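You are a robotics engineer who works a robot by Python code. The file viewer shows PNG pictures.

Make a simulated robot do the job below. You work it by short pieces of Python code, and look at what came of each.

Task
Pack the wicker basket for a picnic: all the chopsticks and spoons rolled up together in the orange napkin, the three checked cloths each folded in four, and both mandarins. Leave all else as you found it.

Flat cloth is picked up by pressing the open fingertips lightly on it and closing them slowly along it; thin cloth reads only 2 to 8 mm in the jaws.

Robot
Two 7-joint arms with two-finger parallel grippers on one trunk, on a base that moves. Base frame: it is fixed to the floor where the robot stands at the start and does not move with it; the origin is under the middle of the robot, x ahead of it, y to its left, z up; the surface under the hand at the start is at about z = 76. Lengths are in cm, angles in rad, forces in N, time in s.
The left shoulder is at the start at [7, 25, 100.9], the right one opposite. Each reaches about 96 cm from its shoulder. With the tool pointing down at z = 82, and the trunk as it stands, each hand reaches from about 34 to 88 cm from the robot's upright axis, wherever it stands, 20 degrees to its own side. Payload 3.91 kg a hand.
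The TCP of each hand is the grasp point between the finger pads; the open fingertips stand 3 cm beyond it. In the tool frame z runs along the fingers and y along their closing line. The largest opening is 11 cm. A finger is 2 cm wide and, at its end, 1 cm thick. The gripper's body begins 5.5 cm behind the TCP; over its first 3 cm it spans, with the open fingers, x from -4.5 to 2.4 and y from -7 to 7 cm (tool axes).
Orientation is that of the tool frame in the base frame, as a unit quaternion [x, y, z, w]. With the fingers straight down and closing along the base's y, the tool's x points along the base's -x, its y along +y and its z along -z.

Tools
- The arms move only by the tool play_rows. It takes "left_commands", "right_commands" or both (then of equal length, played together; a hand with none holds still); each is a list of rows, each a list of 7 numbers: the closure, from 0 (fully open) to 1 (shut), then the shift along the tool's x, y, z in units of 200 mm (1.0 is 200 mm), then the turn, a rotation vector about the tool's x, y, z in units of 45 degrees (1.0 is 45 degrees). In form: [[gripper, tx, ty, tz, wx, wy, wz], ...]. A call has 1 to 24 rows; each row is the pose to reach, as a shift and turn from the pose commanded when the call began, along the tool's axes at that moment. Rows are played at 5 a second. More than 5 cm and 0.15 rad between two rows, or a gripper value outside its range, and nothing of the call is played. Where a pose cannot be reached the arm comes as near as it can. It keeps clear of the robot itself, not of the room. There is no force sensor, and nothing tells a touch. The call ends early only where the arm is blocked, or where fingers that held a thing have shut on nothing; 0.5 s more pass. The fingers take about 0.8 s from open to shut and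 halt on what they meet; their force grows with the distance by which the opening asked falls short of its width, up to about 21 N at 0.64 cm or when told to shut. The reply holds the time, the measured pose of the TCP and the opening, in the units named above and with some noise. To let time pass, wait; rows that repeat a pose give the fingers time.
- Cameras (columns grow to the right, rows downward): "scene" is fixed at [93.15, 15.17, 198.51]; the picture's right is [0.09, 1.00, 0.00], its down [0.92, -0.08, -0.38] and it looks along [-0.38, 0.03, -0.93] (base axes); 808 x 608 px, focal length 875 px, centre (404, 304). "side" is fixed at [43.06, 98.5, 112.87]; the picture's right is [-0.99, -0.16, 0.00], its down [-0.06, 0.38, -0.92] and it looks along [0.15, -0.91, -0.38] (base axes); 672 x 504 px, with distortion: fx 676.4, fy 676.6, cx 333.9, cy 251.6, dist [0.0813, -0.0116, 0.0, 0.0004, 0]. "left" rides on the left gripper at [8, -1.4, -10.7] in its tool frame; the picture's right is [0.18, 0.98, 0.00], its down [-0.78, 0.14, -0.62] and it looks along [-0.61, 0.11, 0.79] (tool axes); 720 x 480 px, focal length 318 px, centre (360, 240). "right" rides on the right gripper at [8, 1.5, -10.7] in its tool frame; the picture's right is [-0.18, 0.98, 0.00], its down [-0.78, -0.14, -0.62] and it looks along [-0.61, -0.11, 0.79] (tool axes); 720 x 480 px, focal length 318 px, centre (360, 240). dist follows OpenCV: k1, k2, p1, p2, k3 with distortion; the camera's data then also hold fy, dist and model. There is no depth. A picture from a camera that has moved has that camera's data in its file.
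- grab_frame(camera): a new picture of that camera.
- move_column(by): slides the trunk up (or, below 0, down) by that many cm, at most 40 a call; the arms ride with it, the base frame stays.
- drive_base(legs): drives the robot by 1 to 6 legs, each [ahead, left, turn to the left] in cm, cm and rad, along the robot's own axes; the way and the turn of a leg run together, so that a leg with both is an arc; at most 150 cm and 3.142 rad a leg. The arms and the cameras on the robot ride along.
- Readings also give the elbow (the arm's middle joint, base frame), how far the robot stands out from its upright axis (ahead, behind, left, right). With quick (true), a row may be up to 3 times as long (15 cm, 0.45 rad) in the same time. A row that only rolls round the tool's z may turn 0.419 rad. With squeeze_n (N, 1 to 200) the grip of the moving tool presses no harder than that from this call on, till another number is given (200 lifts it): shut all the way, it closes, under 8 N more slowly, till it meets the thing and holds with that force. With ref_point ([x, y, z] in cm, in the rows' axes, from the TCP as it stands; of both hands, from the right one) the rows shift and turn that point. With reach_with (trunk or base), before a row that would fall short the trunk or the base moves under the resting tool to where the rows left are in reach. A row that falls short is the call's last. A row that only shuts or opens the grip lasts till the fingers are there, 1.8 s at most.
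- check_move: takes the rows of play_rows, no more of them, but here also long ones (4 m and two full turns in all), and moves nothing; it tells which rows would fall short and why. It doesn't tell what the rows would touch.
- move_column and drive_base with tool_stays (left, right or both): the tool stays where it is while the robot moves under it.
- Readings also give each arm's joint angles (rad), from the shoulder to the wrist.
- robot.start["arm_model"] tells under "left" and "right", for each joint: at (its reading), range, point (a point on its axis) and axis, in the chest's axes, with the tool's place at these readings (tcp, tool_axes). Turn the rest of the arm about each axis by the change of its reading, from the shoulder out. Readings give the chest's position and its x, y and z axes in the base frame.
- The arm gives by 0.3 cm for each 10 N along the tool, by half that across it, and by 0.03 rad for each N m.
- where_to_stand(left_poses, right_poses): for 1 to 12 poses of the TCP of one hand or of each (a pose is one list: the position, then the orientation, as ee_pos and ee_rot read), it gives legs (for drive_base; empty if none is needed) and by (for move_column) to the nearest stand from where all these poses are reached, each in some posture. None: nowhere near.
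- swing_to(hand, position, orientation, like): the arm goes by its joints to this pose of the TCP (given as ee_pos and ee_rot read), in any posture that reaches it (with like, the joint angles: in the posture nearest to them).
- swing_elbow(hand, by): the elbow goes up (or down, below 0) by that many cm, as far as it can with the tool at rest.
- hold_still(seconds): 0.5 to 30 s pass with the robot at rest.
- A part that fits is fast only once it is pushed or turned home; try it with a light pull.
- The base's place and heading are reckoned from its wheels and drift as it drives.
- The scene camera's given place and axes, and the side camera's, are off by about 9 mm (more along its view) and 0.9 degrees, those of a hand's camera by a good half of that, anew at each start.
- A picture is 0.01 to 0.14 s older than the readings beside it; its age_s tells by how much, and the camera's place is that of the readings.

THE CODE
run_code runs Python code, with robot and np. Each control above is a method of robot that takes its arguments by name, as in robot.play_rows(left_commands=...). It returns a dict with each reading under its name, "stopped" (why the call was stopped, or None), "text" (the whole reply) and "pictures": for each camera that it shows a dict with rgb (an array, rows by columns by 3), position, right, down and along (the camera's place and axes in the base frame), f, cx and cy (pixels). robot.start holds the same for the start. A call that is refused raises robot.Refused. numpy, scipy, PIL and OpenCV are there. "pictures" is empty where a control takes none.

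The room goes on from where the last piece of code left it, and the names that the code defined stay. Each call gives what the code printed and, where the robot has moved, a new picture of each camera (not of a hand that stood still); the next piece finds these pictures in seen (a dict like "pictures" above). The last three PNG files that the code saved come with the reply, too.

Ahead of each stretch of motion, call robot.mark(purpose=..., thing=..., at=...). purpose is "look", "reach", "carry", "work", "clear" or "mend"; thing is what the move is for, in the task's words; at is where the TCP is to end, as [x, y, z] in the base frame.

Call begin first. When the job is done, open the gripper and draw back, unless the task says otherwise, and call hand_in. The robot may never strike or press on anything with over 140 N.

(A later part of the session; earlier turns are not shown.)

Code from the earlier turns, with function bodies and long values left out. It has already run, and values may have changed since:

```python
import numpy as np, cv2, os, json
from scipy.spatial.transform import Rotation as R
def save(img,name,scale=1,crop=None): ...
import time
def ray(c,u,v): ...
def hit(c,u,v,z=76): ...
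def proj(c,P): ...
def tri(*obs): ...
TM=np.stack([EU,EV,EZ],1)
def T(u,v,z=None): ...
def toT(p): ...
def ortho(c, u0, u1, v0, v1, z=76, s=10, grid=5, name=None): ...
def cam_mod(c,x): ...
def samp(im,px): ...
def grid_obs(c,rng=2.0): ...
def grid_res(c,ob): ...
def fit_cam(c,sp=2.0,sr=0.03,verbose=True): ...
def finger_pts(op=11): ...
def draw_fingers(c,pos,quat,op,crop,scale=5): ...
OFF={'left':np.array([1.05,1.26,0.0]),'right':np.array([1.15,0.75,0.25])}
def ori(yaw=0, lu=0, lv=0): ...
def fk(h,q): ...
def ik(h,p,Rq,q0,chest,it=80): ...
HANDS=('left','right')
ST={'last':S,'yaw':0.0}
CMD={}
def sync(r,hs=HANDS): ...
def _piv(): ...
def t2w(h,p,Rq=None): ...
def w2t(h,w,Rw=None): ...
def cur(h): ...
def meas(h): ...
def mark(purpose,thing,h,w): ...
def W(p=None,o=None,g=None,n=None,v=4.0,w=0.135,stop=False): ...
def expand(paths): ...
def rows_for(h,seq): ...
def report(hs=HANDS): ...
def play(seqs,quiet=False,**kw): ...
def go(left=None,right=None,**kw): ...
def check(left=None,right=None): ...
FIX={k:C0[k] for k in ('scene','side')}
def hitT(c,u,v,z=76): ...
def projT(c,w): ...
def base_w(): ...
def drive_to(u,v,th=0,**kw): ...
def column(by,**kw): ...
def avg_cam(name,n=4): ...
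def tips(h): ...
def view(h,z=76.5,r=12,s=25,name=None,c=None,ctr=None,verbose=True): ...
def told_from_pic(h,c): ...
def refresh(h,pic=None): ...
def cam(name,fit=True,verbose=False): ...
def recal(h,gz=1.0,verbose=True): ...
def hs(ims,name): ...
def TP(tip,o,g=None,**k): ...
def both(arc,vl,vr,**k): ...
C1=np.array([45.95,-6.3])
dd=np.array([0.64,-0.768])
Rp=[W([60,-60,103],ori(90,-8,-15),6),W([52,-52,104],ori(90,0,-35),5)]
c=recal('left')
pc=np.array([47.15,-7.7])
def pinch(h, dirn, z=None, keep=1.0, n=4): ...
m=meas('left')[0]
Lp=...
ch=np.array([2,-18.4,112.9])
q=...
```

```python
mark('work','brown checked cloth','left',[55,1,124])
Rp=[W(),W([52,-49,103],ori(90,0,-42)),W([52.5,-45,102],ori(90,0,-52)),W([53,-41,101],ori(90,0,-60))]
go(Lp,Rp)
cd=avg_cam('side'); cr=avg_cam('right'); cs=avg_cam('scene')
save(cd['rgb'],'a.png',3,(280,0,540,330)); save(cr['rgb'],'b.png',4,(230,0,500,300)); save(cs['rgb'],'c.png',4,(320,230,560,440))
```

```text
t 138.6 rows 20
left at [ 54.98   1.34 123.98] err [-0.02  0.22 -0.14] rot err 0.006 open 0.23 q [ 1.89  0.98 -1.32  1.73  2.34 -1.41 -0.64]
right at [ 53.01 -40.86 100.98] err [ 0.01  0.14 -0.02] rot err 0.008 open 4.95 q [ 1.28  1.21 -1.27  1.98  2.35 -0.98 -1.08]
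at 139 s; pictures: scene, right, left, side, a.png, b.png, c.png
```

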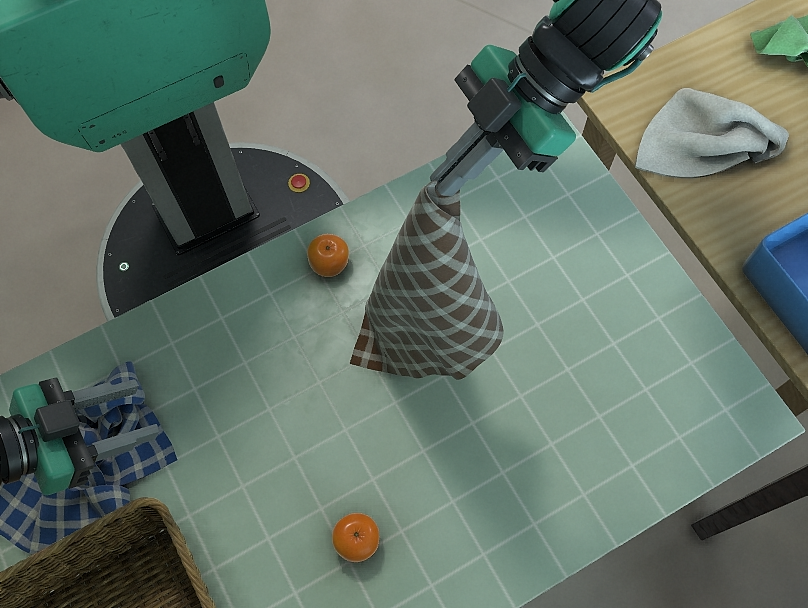

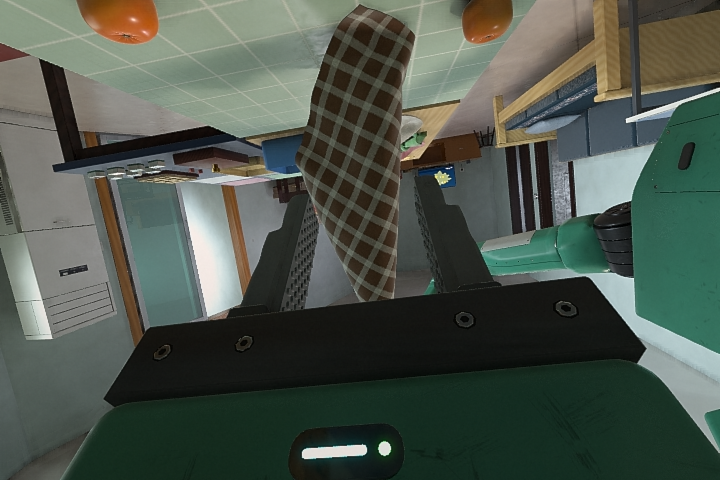

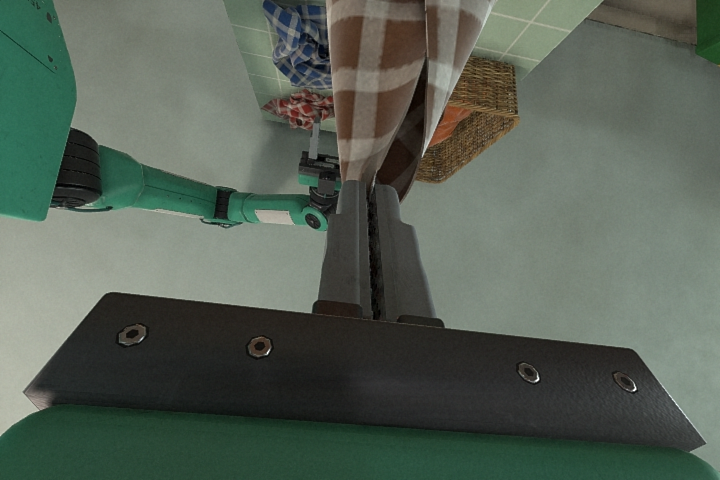

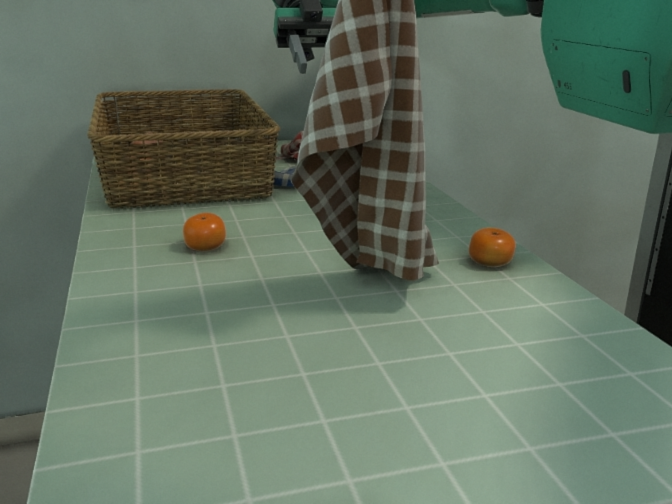

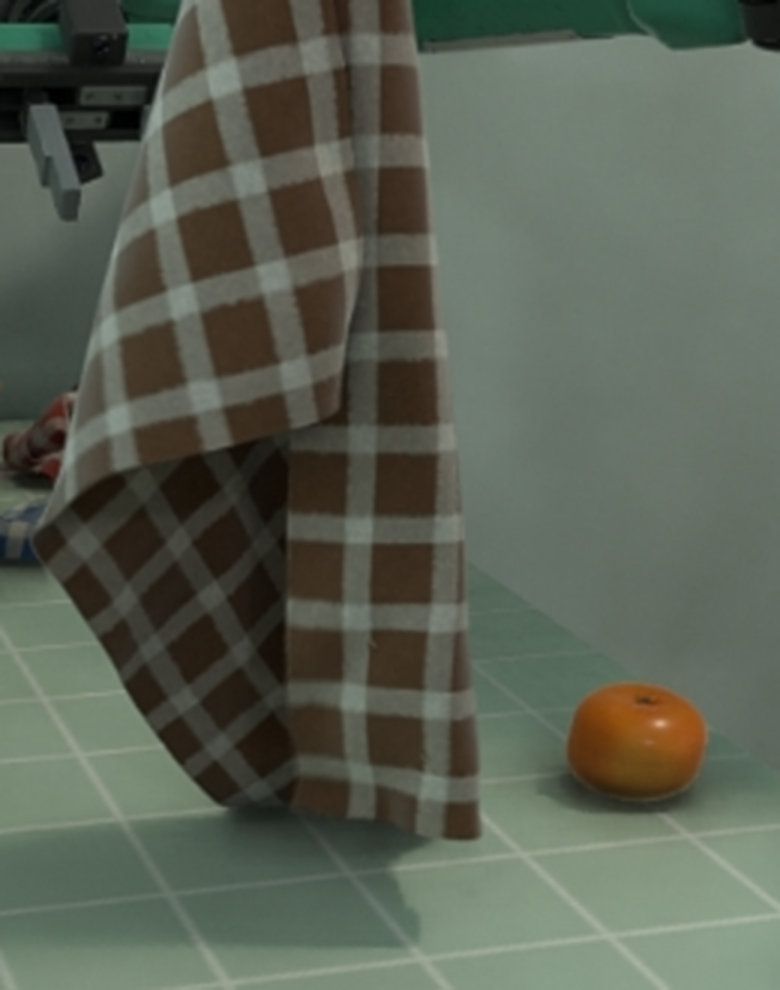

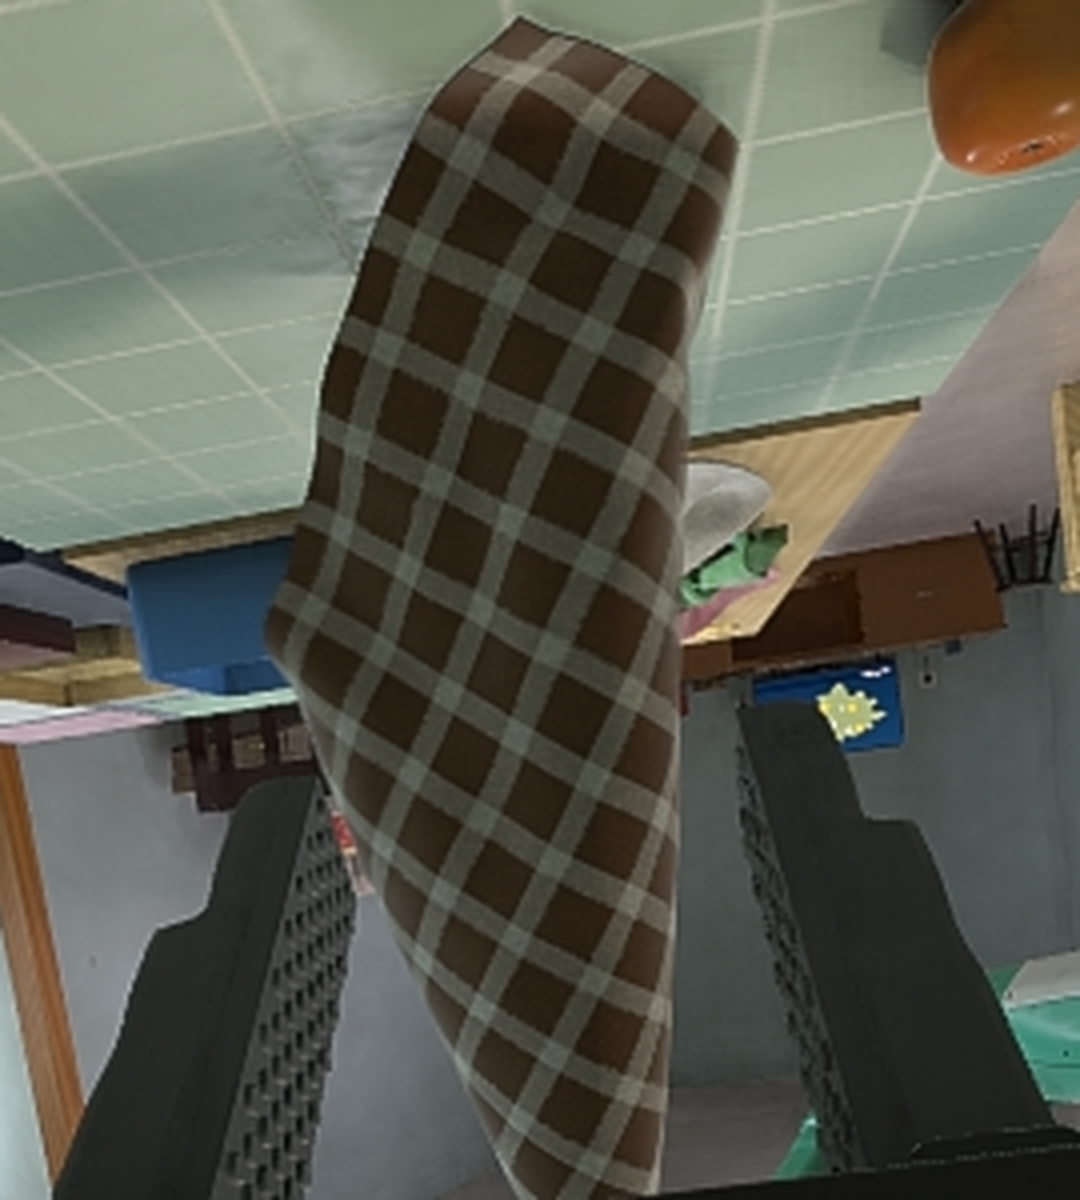

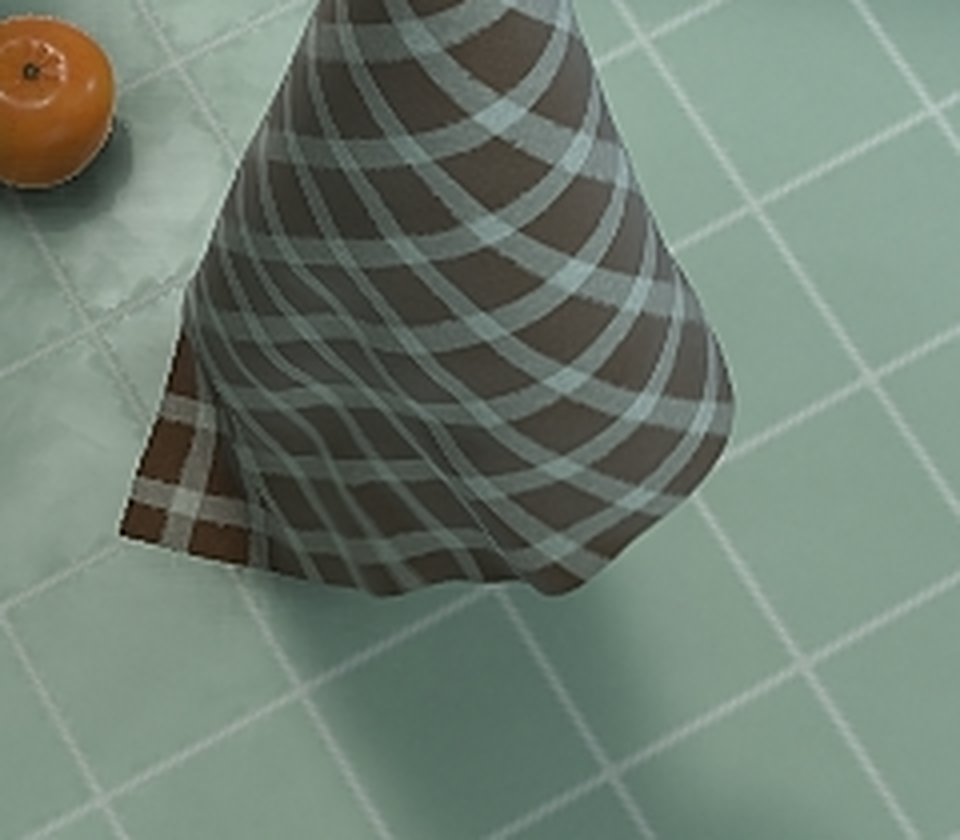

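```python
def fixcmd(h):
    # the arm is at rest in free air: take its reading as the commanded place
    r=ST['last']; CMD[h][0]=np.array(r[h+'_ee_pos'],float)+np.array([0,0,0.04])
ST['last']=robot.hold_still(seconds=0.5) if False else ST['last']
for h in HANDS: CMD[h][0]=CMD[h][0]+TM@np.array([0,0.17,0])
print('C',toT(tri((cs,350,364),(cr,360,4))[0]))
print('shoulder',toT(tri((cs,459,379),(cd,292,179),(cr,297,157))[0]))
Lp=[TP([55,-2,129],ori(-105,-3,38),w=0.12),TP([54.5,-4,129.5],ori(-145,-15,15),w=0.12),TP([54,-5,129.5],ori(-190,-28,0),w=0.12)]
check(Lp)
q=ST['last']['left_joint angles']; ch=np.array([2,-18.4,112.9])
for w in Lp:
    q,e,el=ik('left',w['p'],w['o'],q,ch); print(q,round(e,2),el)
```

```text
C [ 52.08 -12.6   76.01]
shoulder [65.63 -3.04 91.29]
19 rows: every row is in reach
[ 1.9   0.81 -1.13  1.6   2.21 -1.63 -0.78] 0.0 [ 35.75  34.05 123.3 ]
[ 2.21  0.7  -1.43  1.66  2.05 -1.69 -1.46] 0.0 [ 33.95  30.62 132.45]
[ 2.35  0.63 -1.55  1.79  1.85 -1.71 -2.13] 0.0 [ 32.53  28.15 136.7 ]
at 141 s; pictures: scene, side
```

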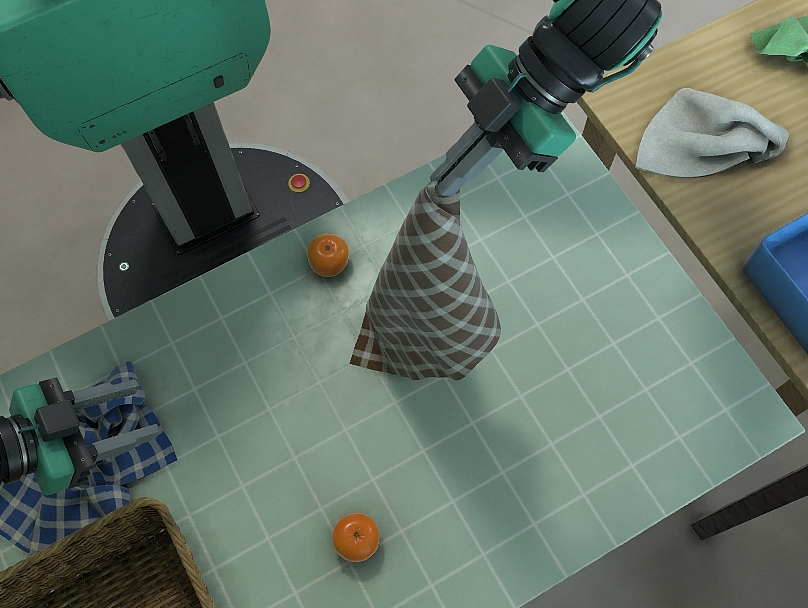

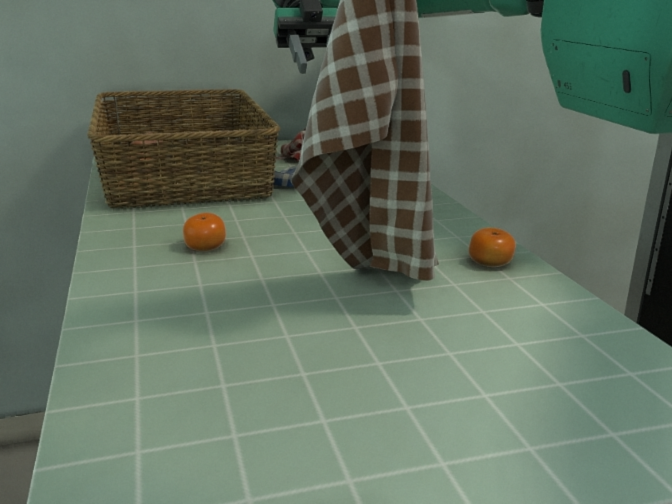

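```python
mark('work','brown checked cloth','left',Lp[-1]['p'])
go(Lp)
def look3(rcrop=(200,0,540,300),scrop=(260,180,560,440),dcrop=(250,0,560,330),hand='right'):
    global cd,cr,cs
    cd=cam('side'); cr=cam(hand); cs=cam('scene')
    save(cd['rgb'],'a.png',3,dcrop); save(cr['rgb'],'b.png',4,rcrop); save(cs['rgb'],'c.png',4,scrop)
time.sleep(2)
look3()
```

```text
t 146.4 rows 19
left at [ 52.61  -4.92 132.07] err [ 0.02  0.08 -0.08] rot err 0.003 open 0.23 q [ 2.27  0.62 -1.42  1.78  1.79 -1.8  -2.12]
at 149 s; pictures: scene, left, side, a.png, b.png, c.png
```

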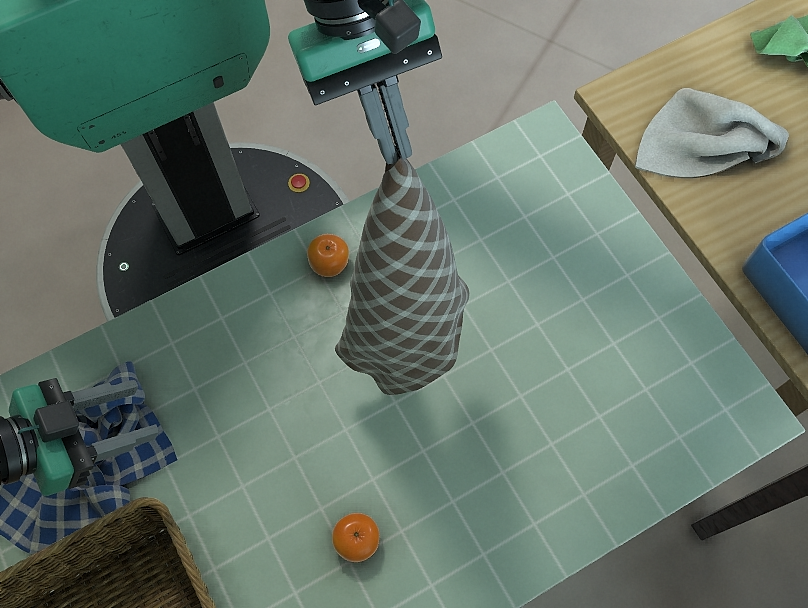

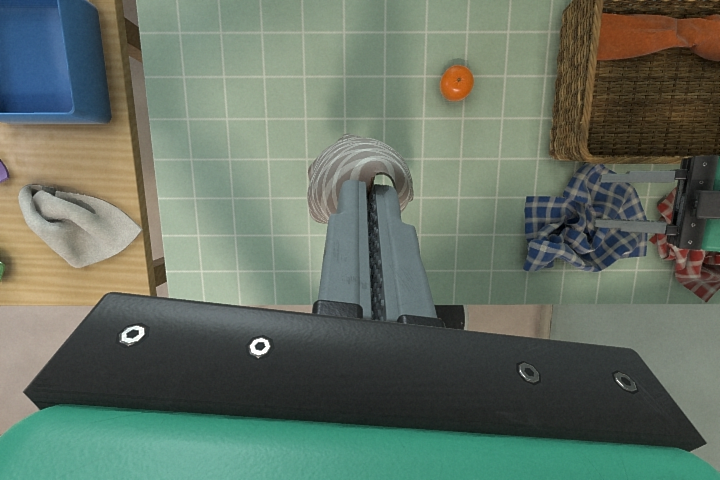

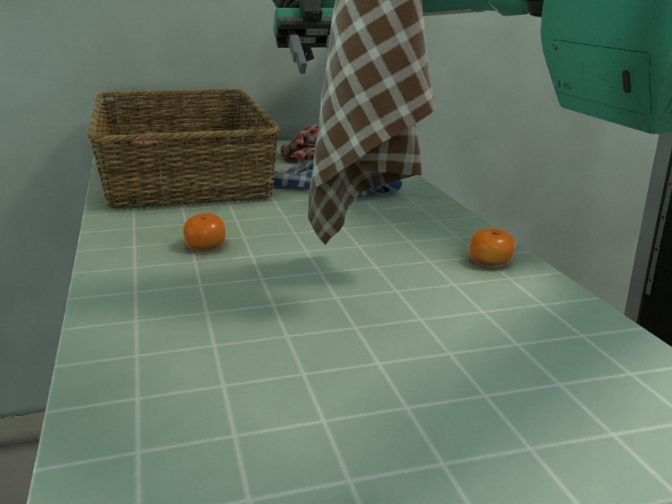

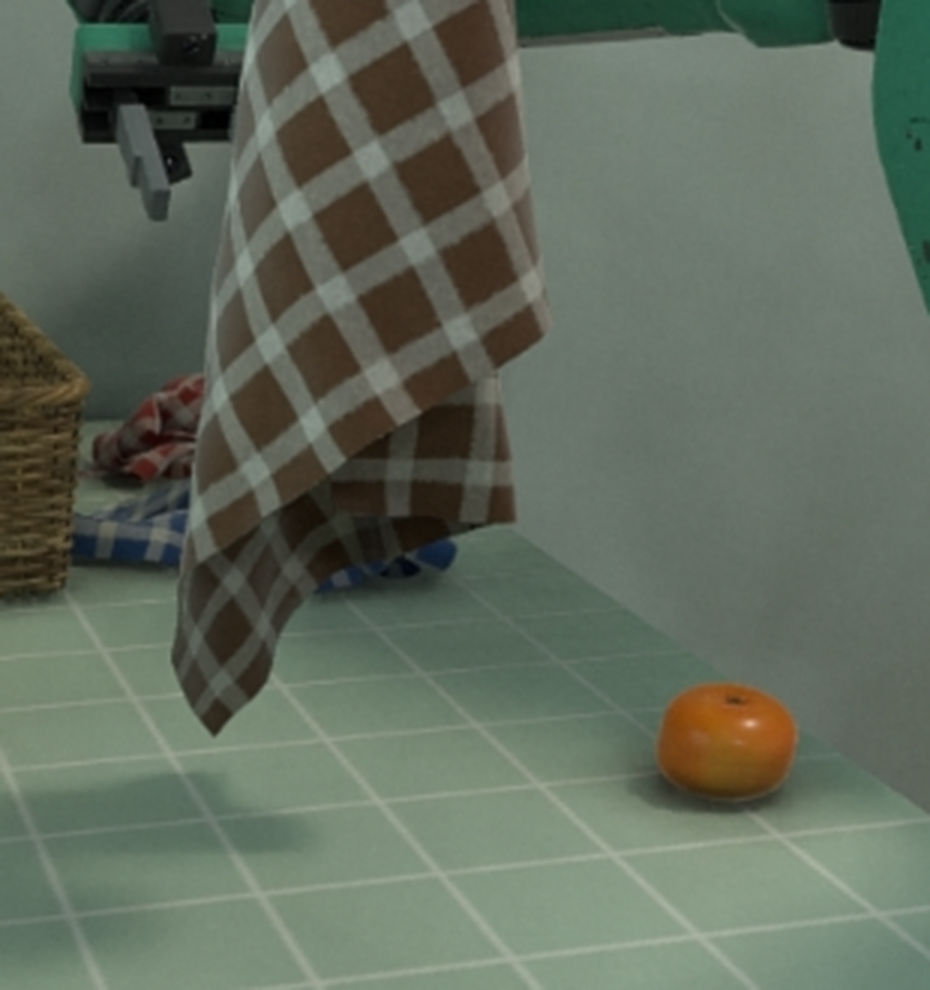

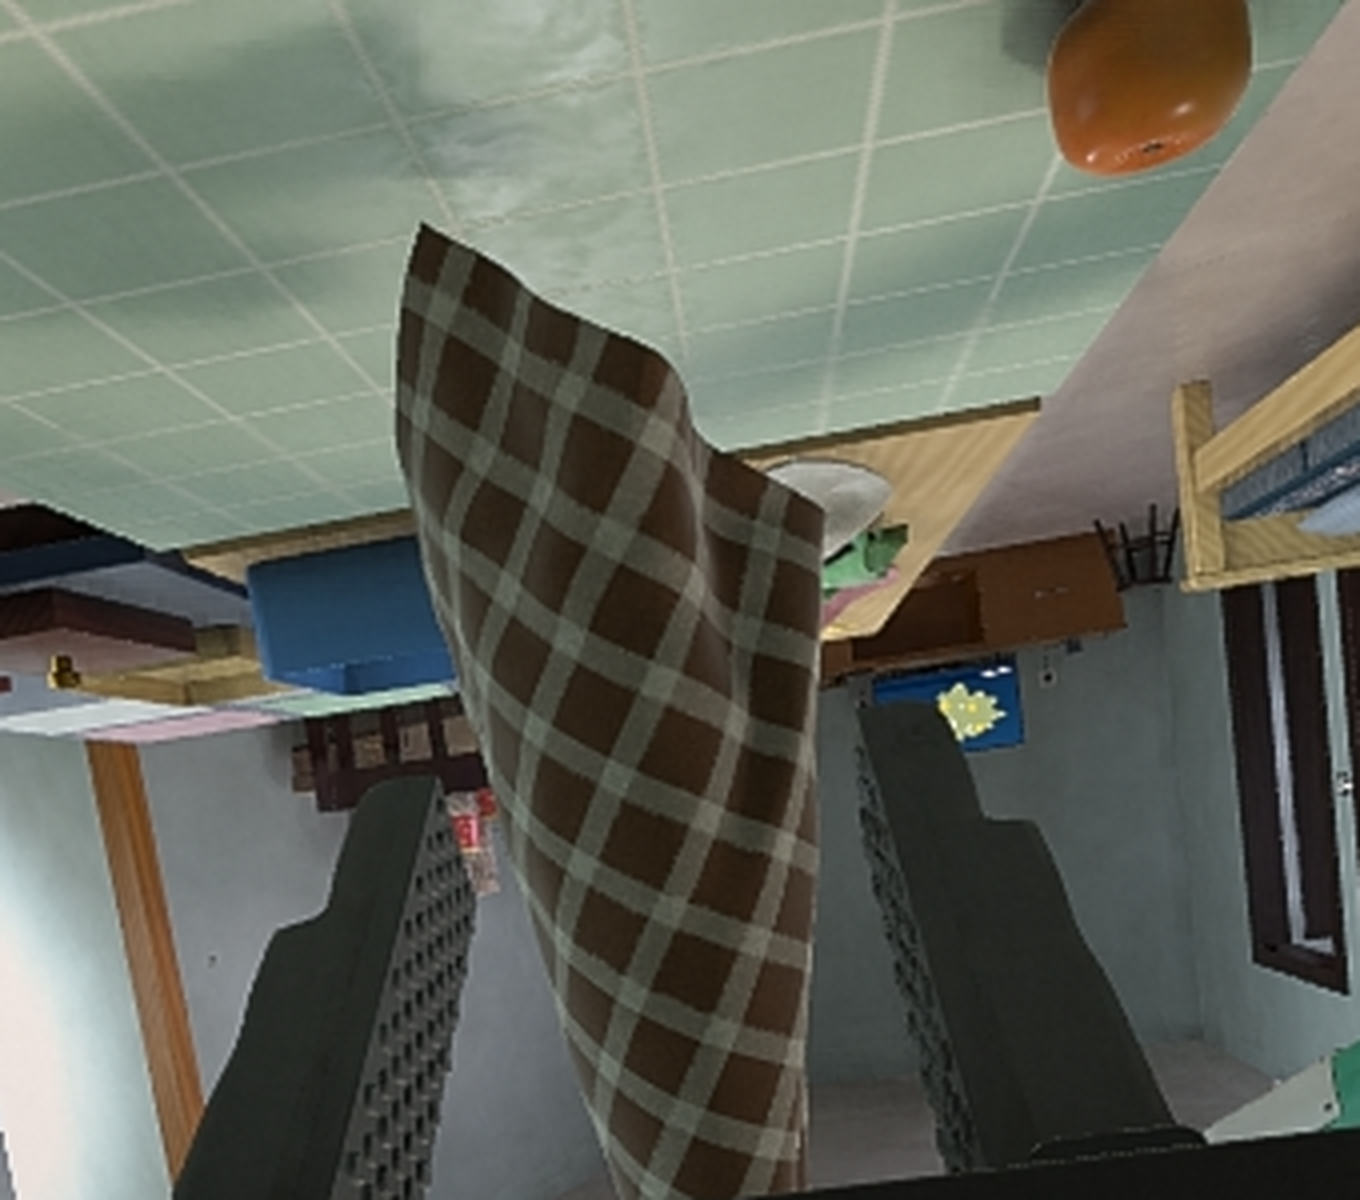

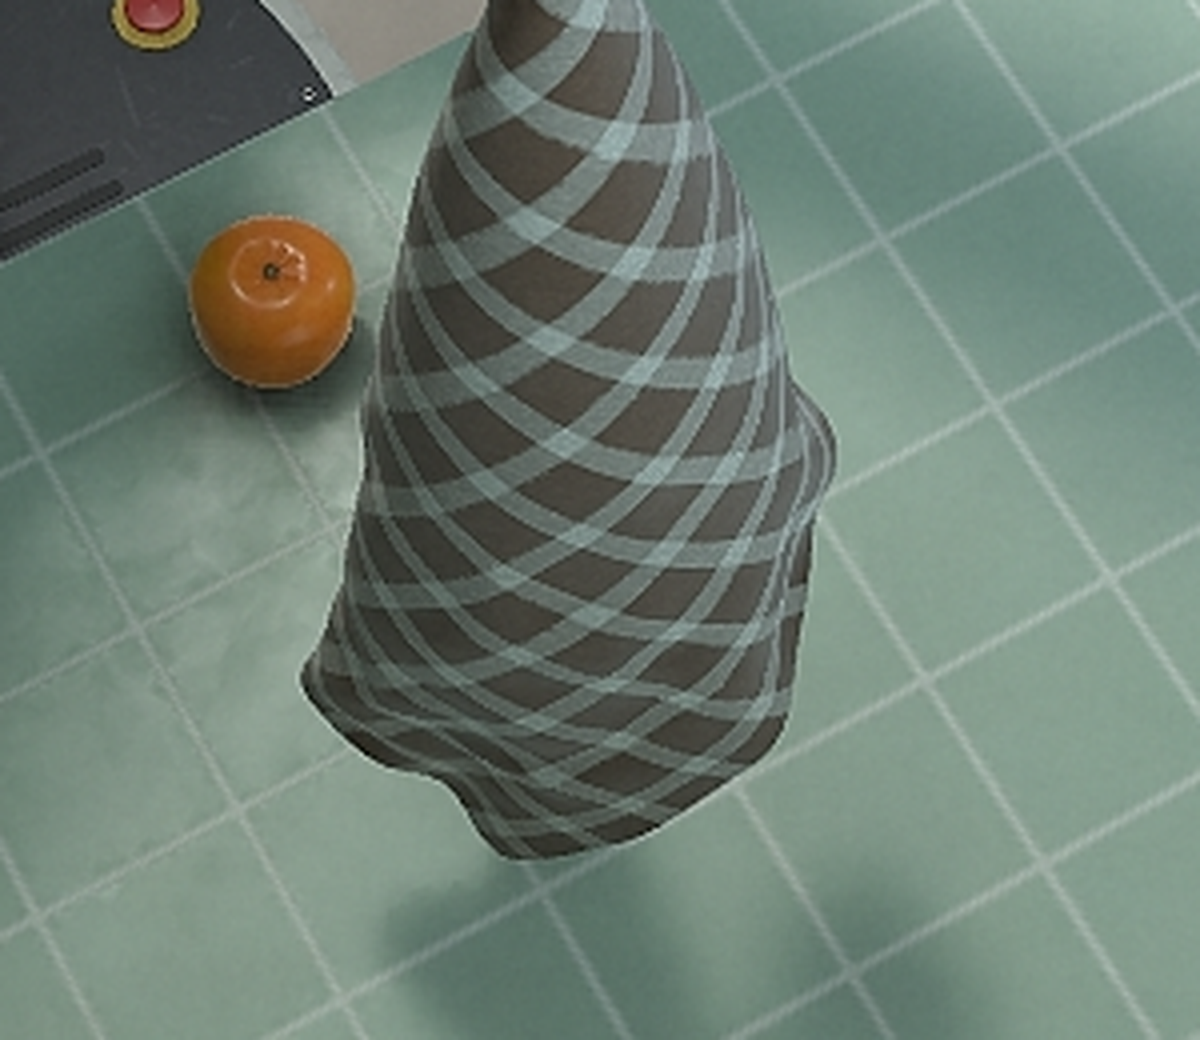

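```python
cl=avg_cam('left',3); save(cl['rgb'],'a.png',8,(295,120,425,235))
cs=avg_cam('scene',3); save(cs['rgb'],'b.png',8,(345,130,465,250))
cd=cam('side'); cr=cam('right')
print('C',toT(tri((cd,325,243),(cr,305,56))[0]))
print('D fold',toT(tri((cd,421,173),(cr,405,128))[0]))
for v in (-8,-4,0,3):
    d=toT(ray(cd,433,108)); p=toT(cd['position']); print(p+d*(v-p[1])/d[1])
save(cr['rgb'],'c.png',4,(250,20,470,300))
```

```text
C [ 59.78 -10.81  79.86]
D fold [47.96 -6.27 90.16]
[46.07 -8.   98.17]
[47.85 -4.   98.94]
[49.63  0.   99.71]
[ 50.97   3.   100.28]
at 153 s; pictures: a.png, b.png, c.png
```

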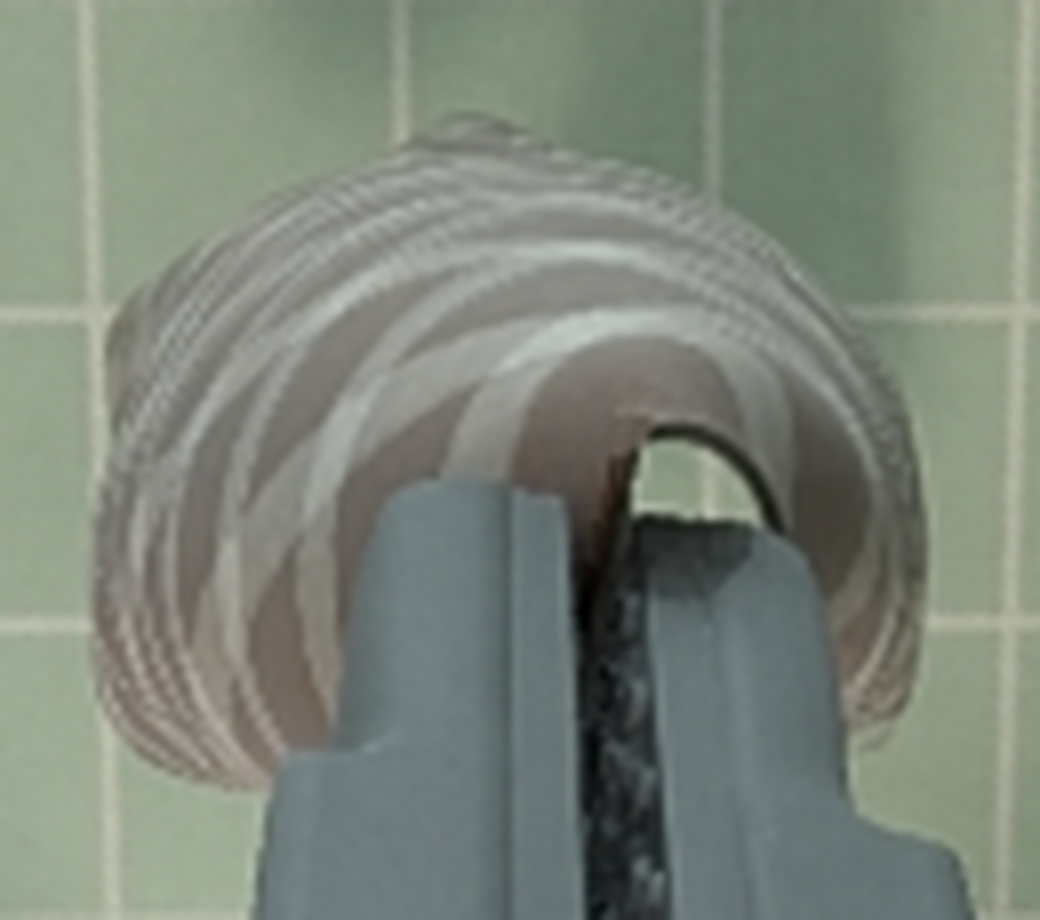

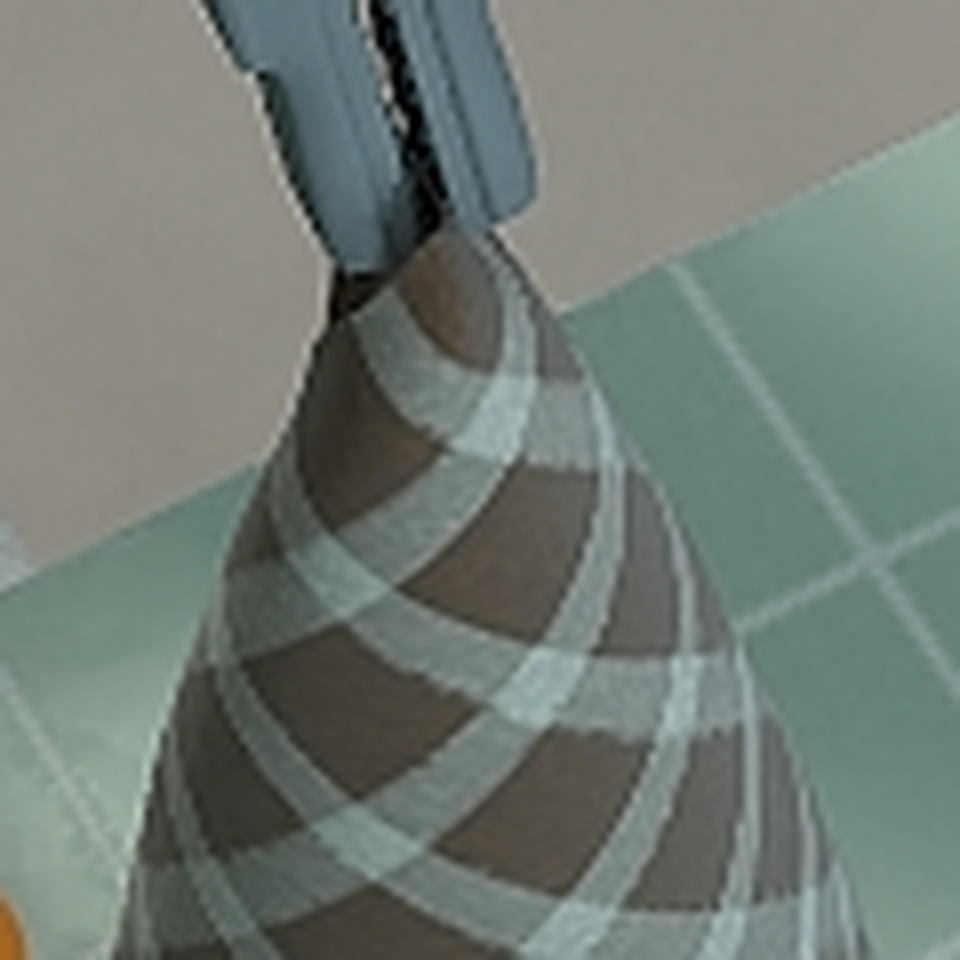

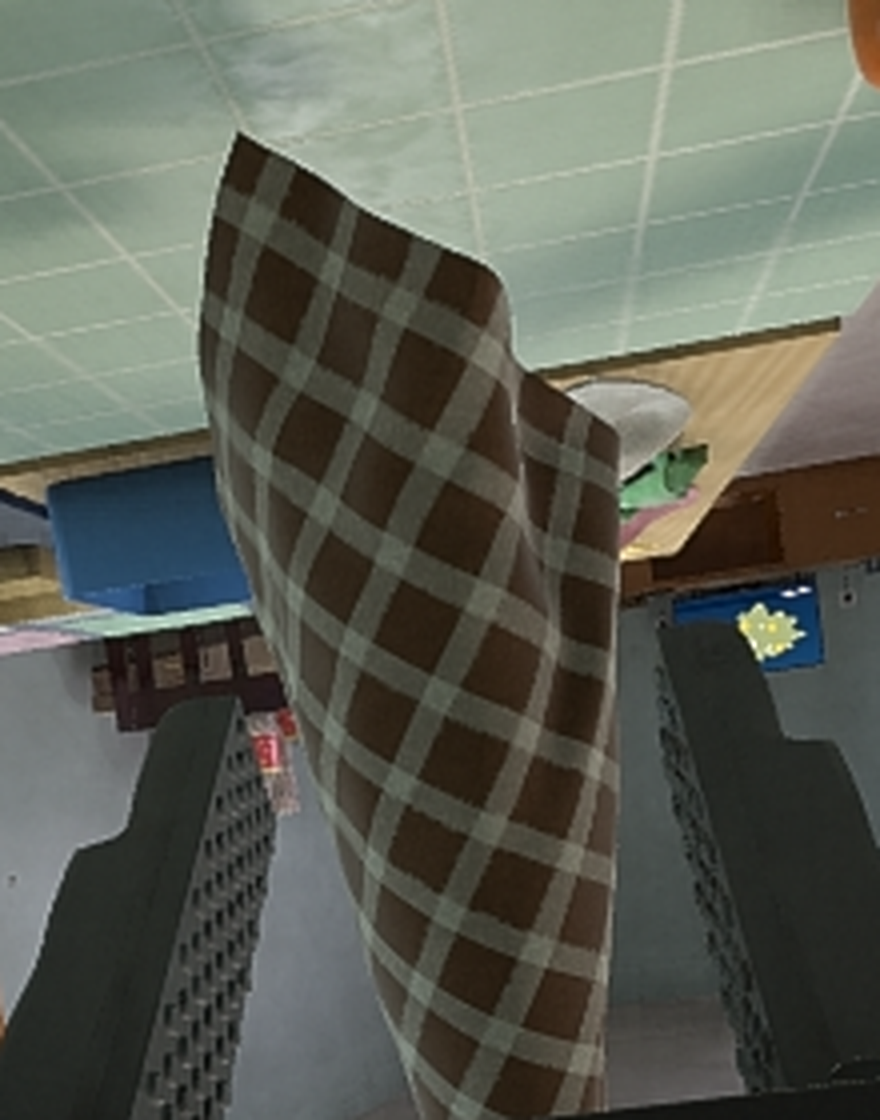

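```python
def Rz(a): return R.from_euler('z',a,degrees=True)
o0=ori(-190,-28)
Lp=[TP([54,-4.5,129],Rz(28)*o0,n=5),TP([54,-4,128],Rz(55)*o0,n=5),TP([54,-4,124.8],Rz(55)*o0,n=3)]
mark('work','brown checked cloth','left',Lp[-1]['p'])
check(Lp); go(Lp); time.sleep(1.5)
look3(rcrop=(230,0,500,300))
```

```text
13 rows: every row is in reach
t 155.6 rows 13
left at [ 53.21  -5.12 127.46] err [0.02 0.04 0.01] rot err 0.005 open 0.23 q [ 2.52  0.42 -1.93  1.71  1.99 -1.81 -1.28]
at 157 s; pictures: scene, left, side, a.png, b.png, c.png
```

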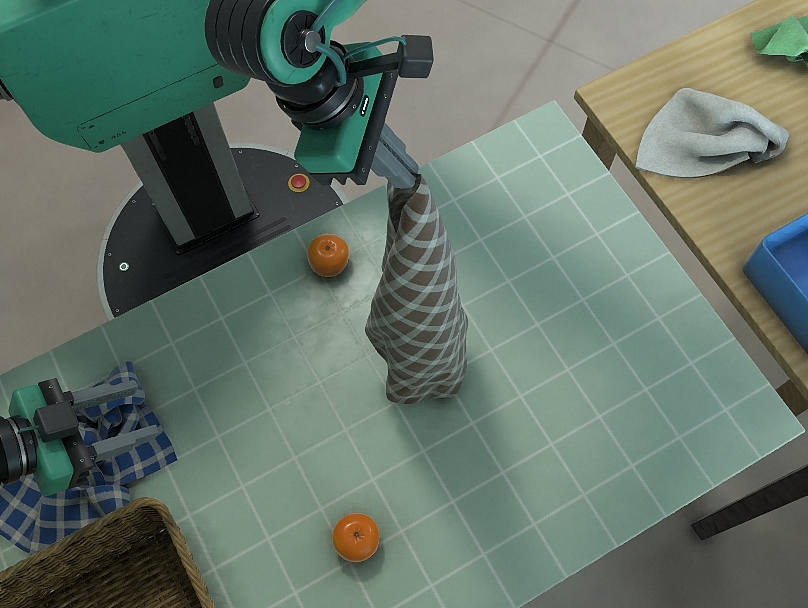

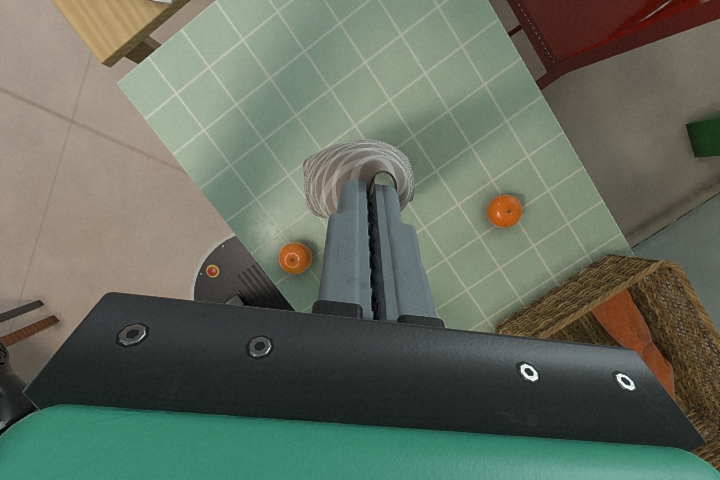

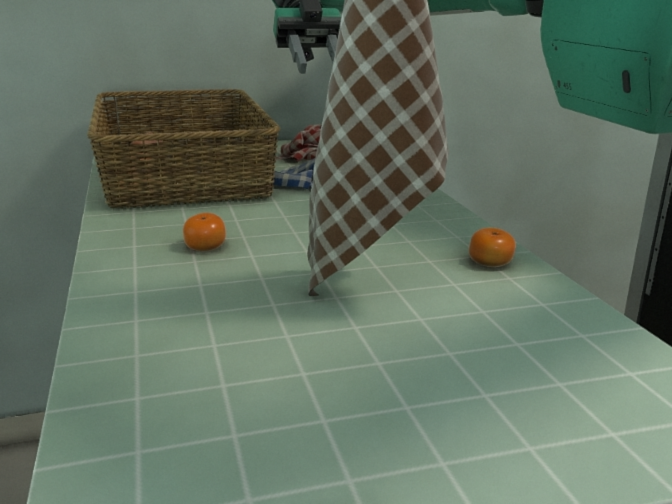

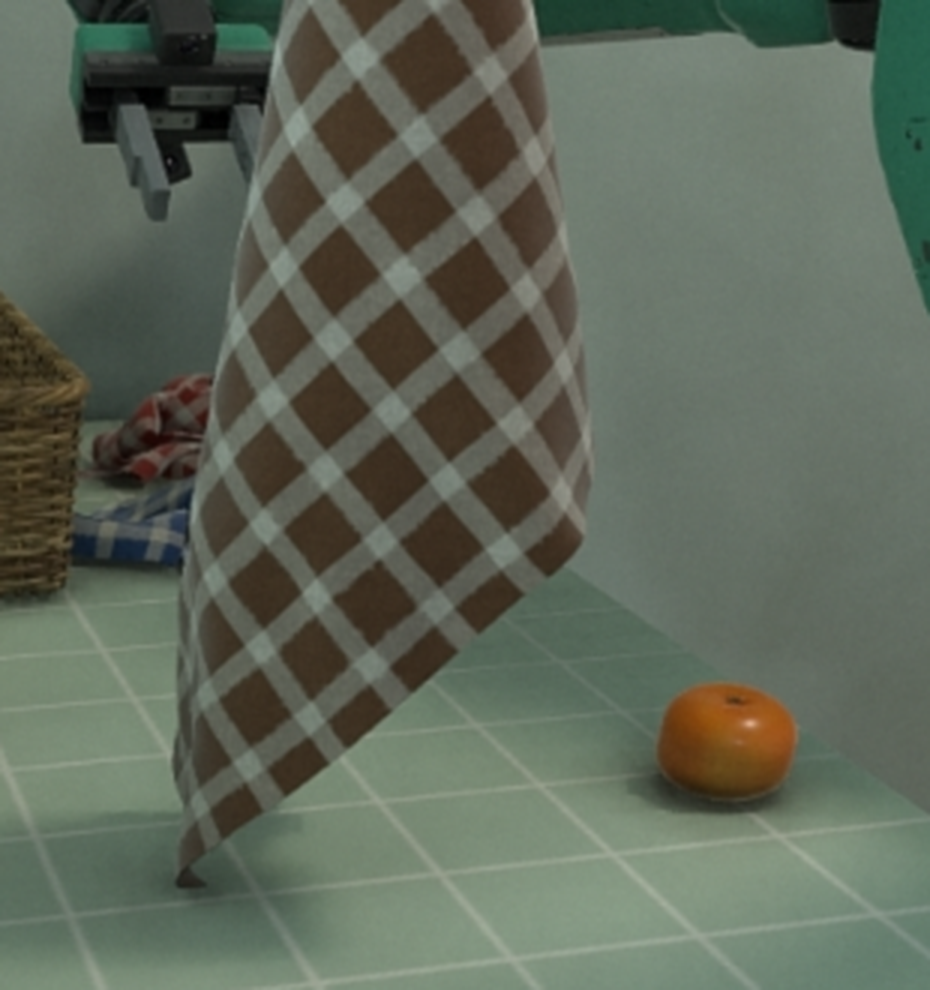

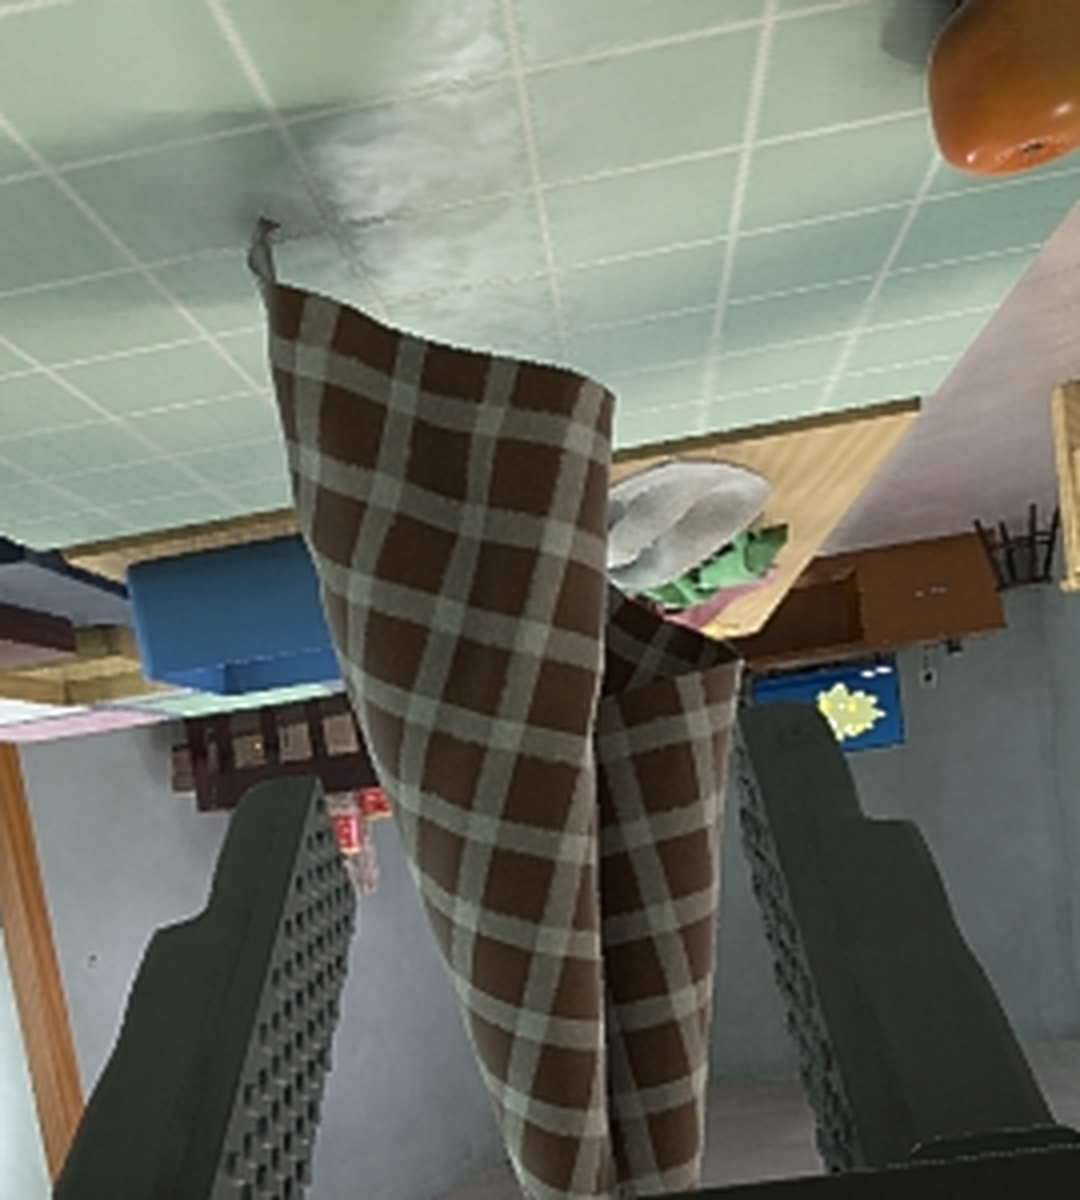

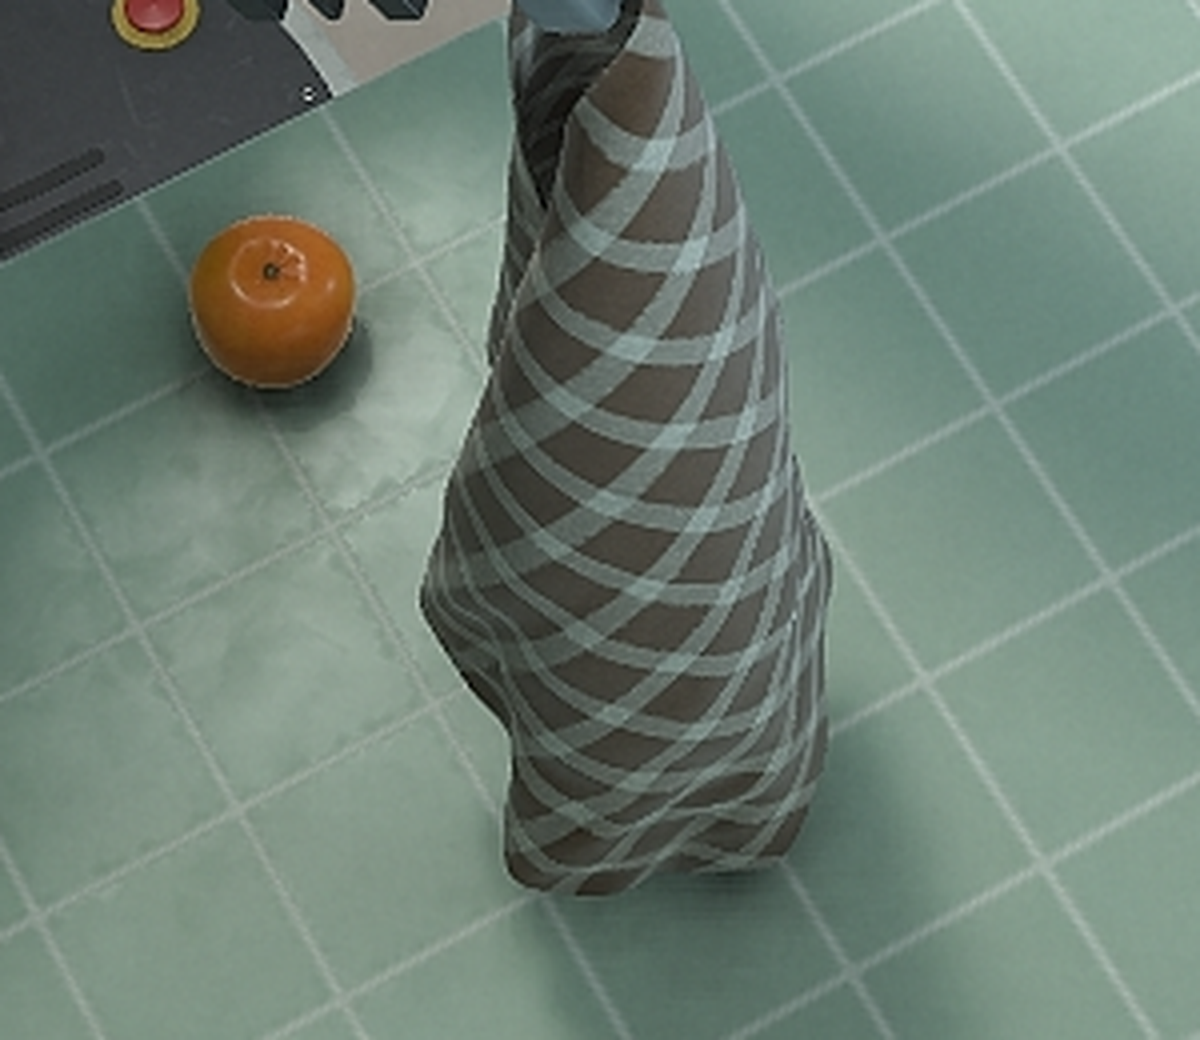

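```python
Lp=[TP([53,-9,121],Rz(60)*ori(-190,-27),n=3),TP([51.5,-15,116],Rz(68)*ori(-190,-24),n=3),TP([49.5,-23,112],Rz(75)*ori(-190,-20),n=4)]
Rp=[W([52,-42,100],ori(90,0,-52)),W([51,-43,99],ori(90,0,-44)),W([50,-44,98],ori(90,0,-37))]
mark('work','brown checked cloth','left',Lp[-1]['p'])
check(Lp,Rp); go(Lp,Rp); time.sleep(0.5)
look3(rcrop=(230,0,500,300),scrop=(200,220,500,460))
```

```text
10 rows: every row is in reach
t 159.7 rows 10
left at [ 49.2  -23.96 114.85] err [-0.03  0.03  0.03] rot err 0.005 open 0.23 q [ 2.36  0.02 -1.92  1.59  2.21 -1.63 -0.66]
right at [ 49.96 -44.15  97.94] err [-0.04 -0.15 -0.06] rot err 0.002 open 4.95 q [ 1.44  1.24 -1.4   2.09  2.01 -1.16 -0.81]
at 160 s; pictures: scene, right, left, side, a.png, b.png, c.png
```

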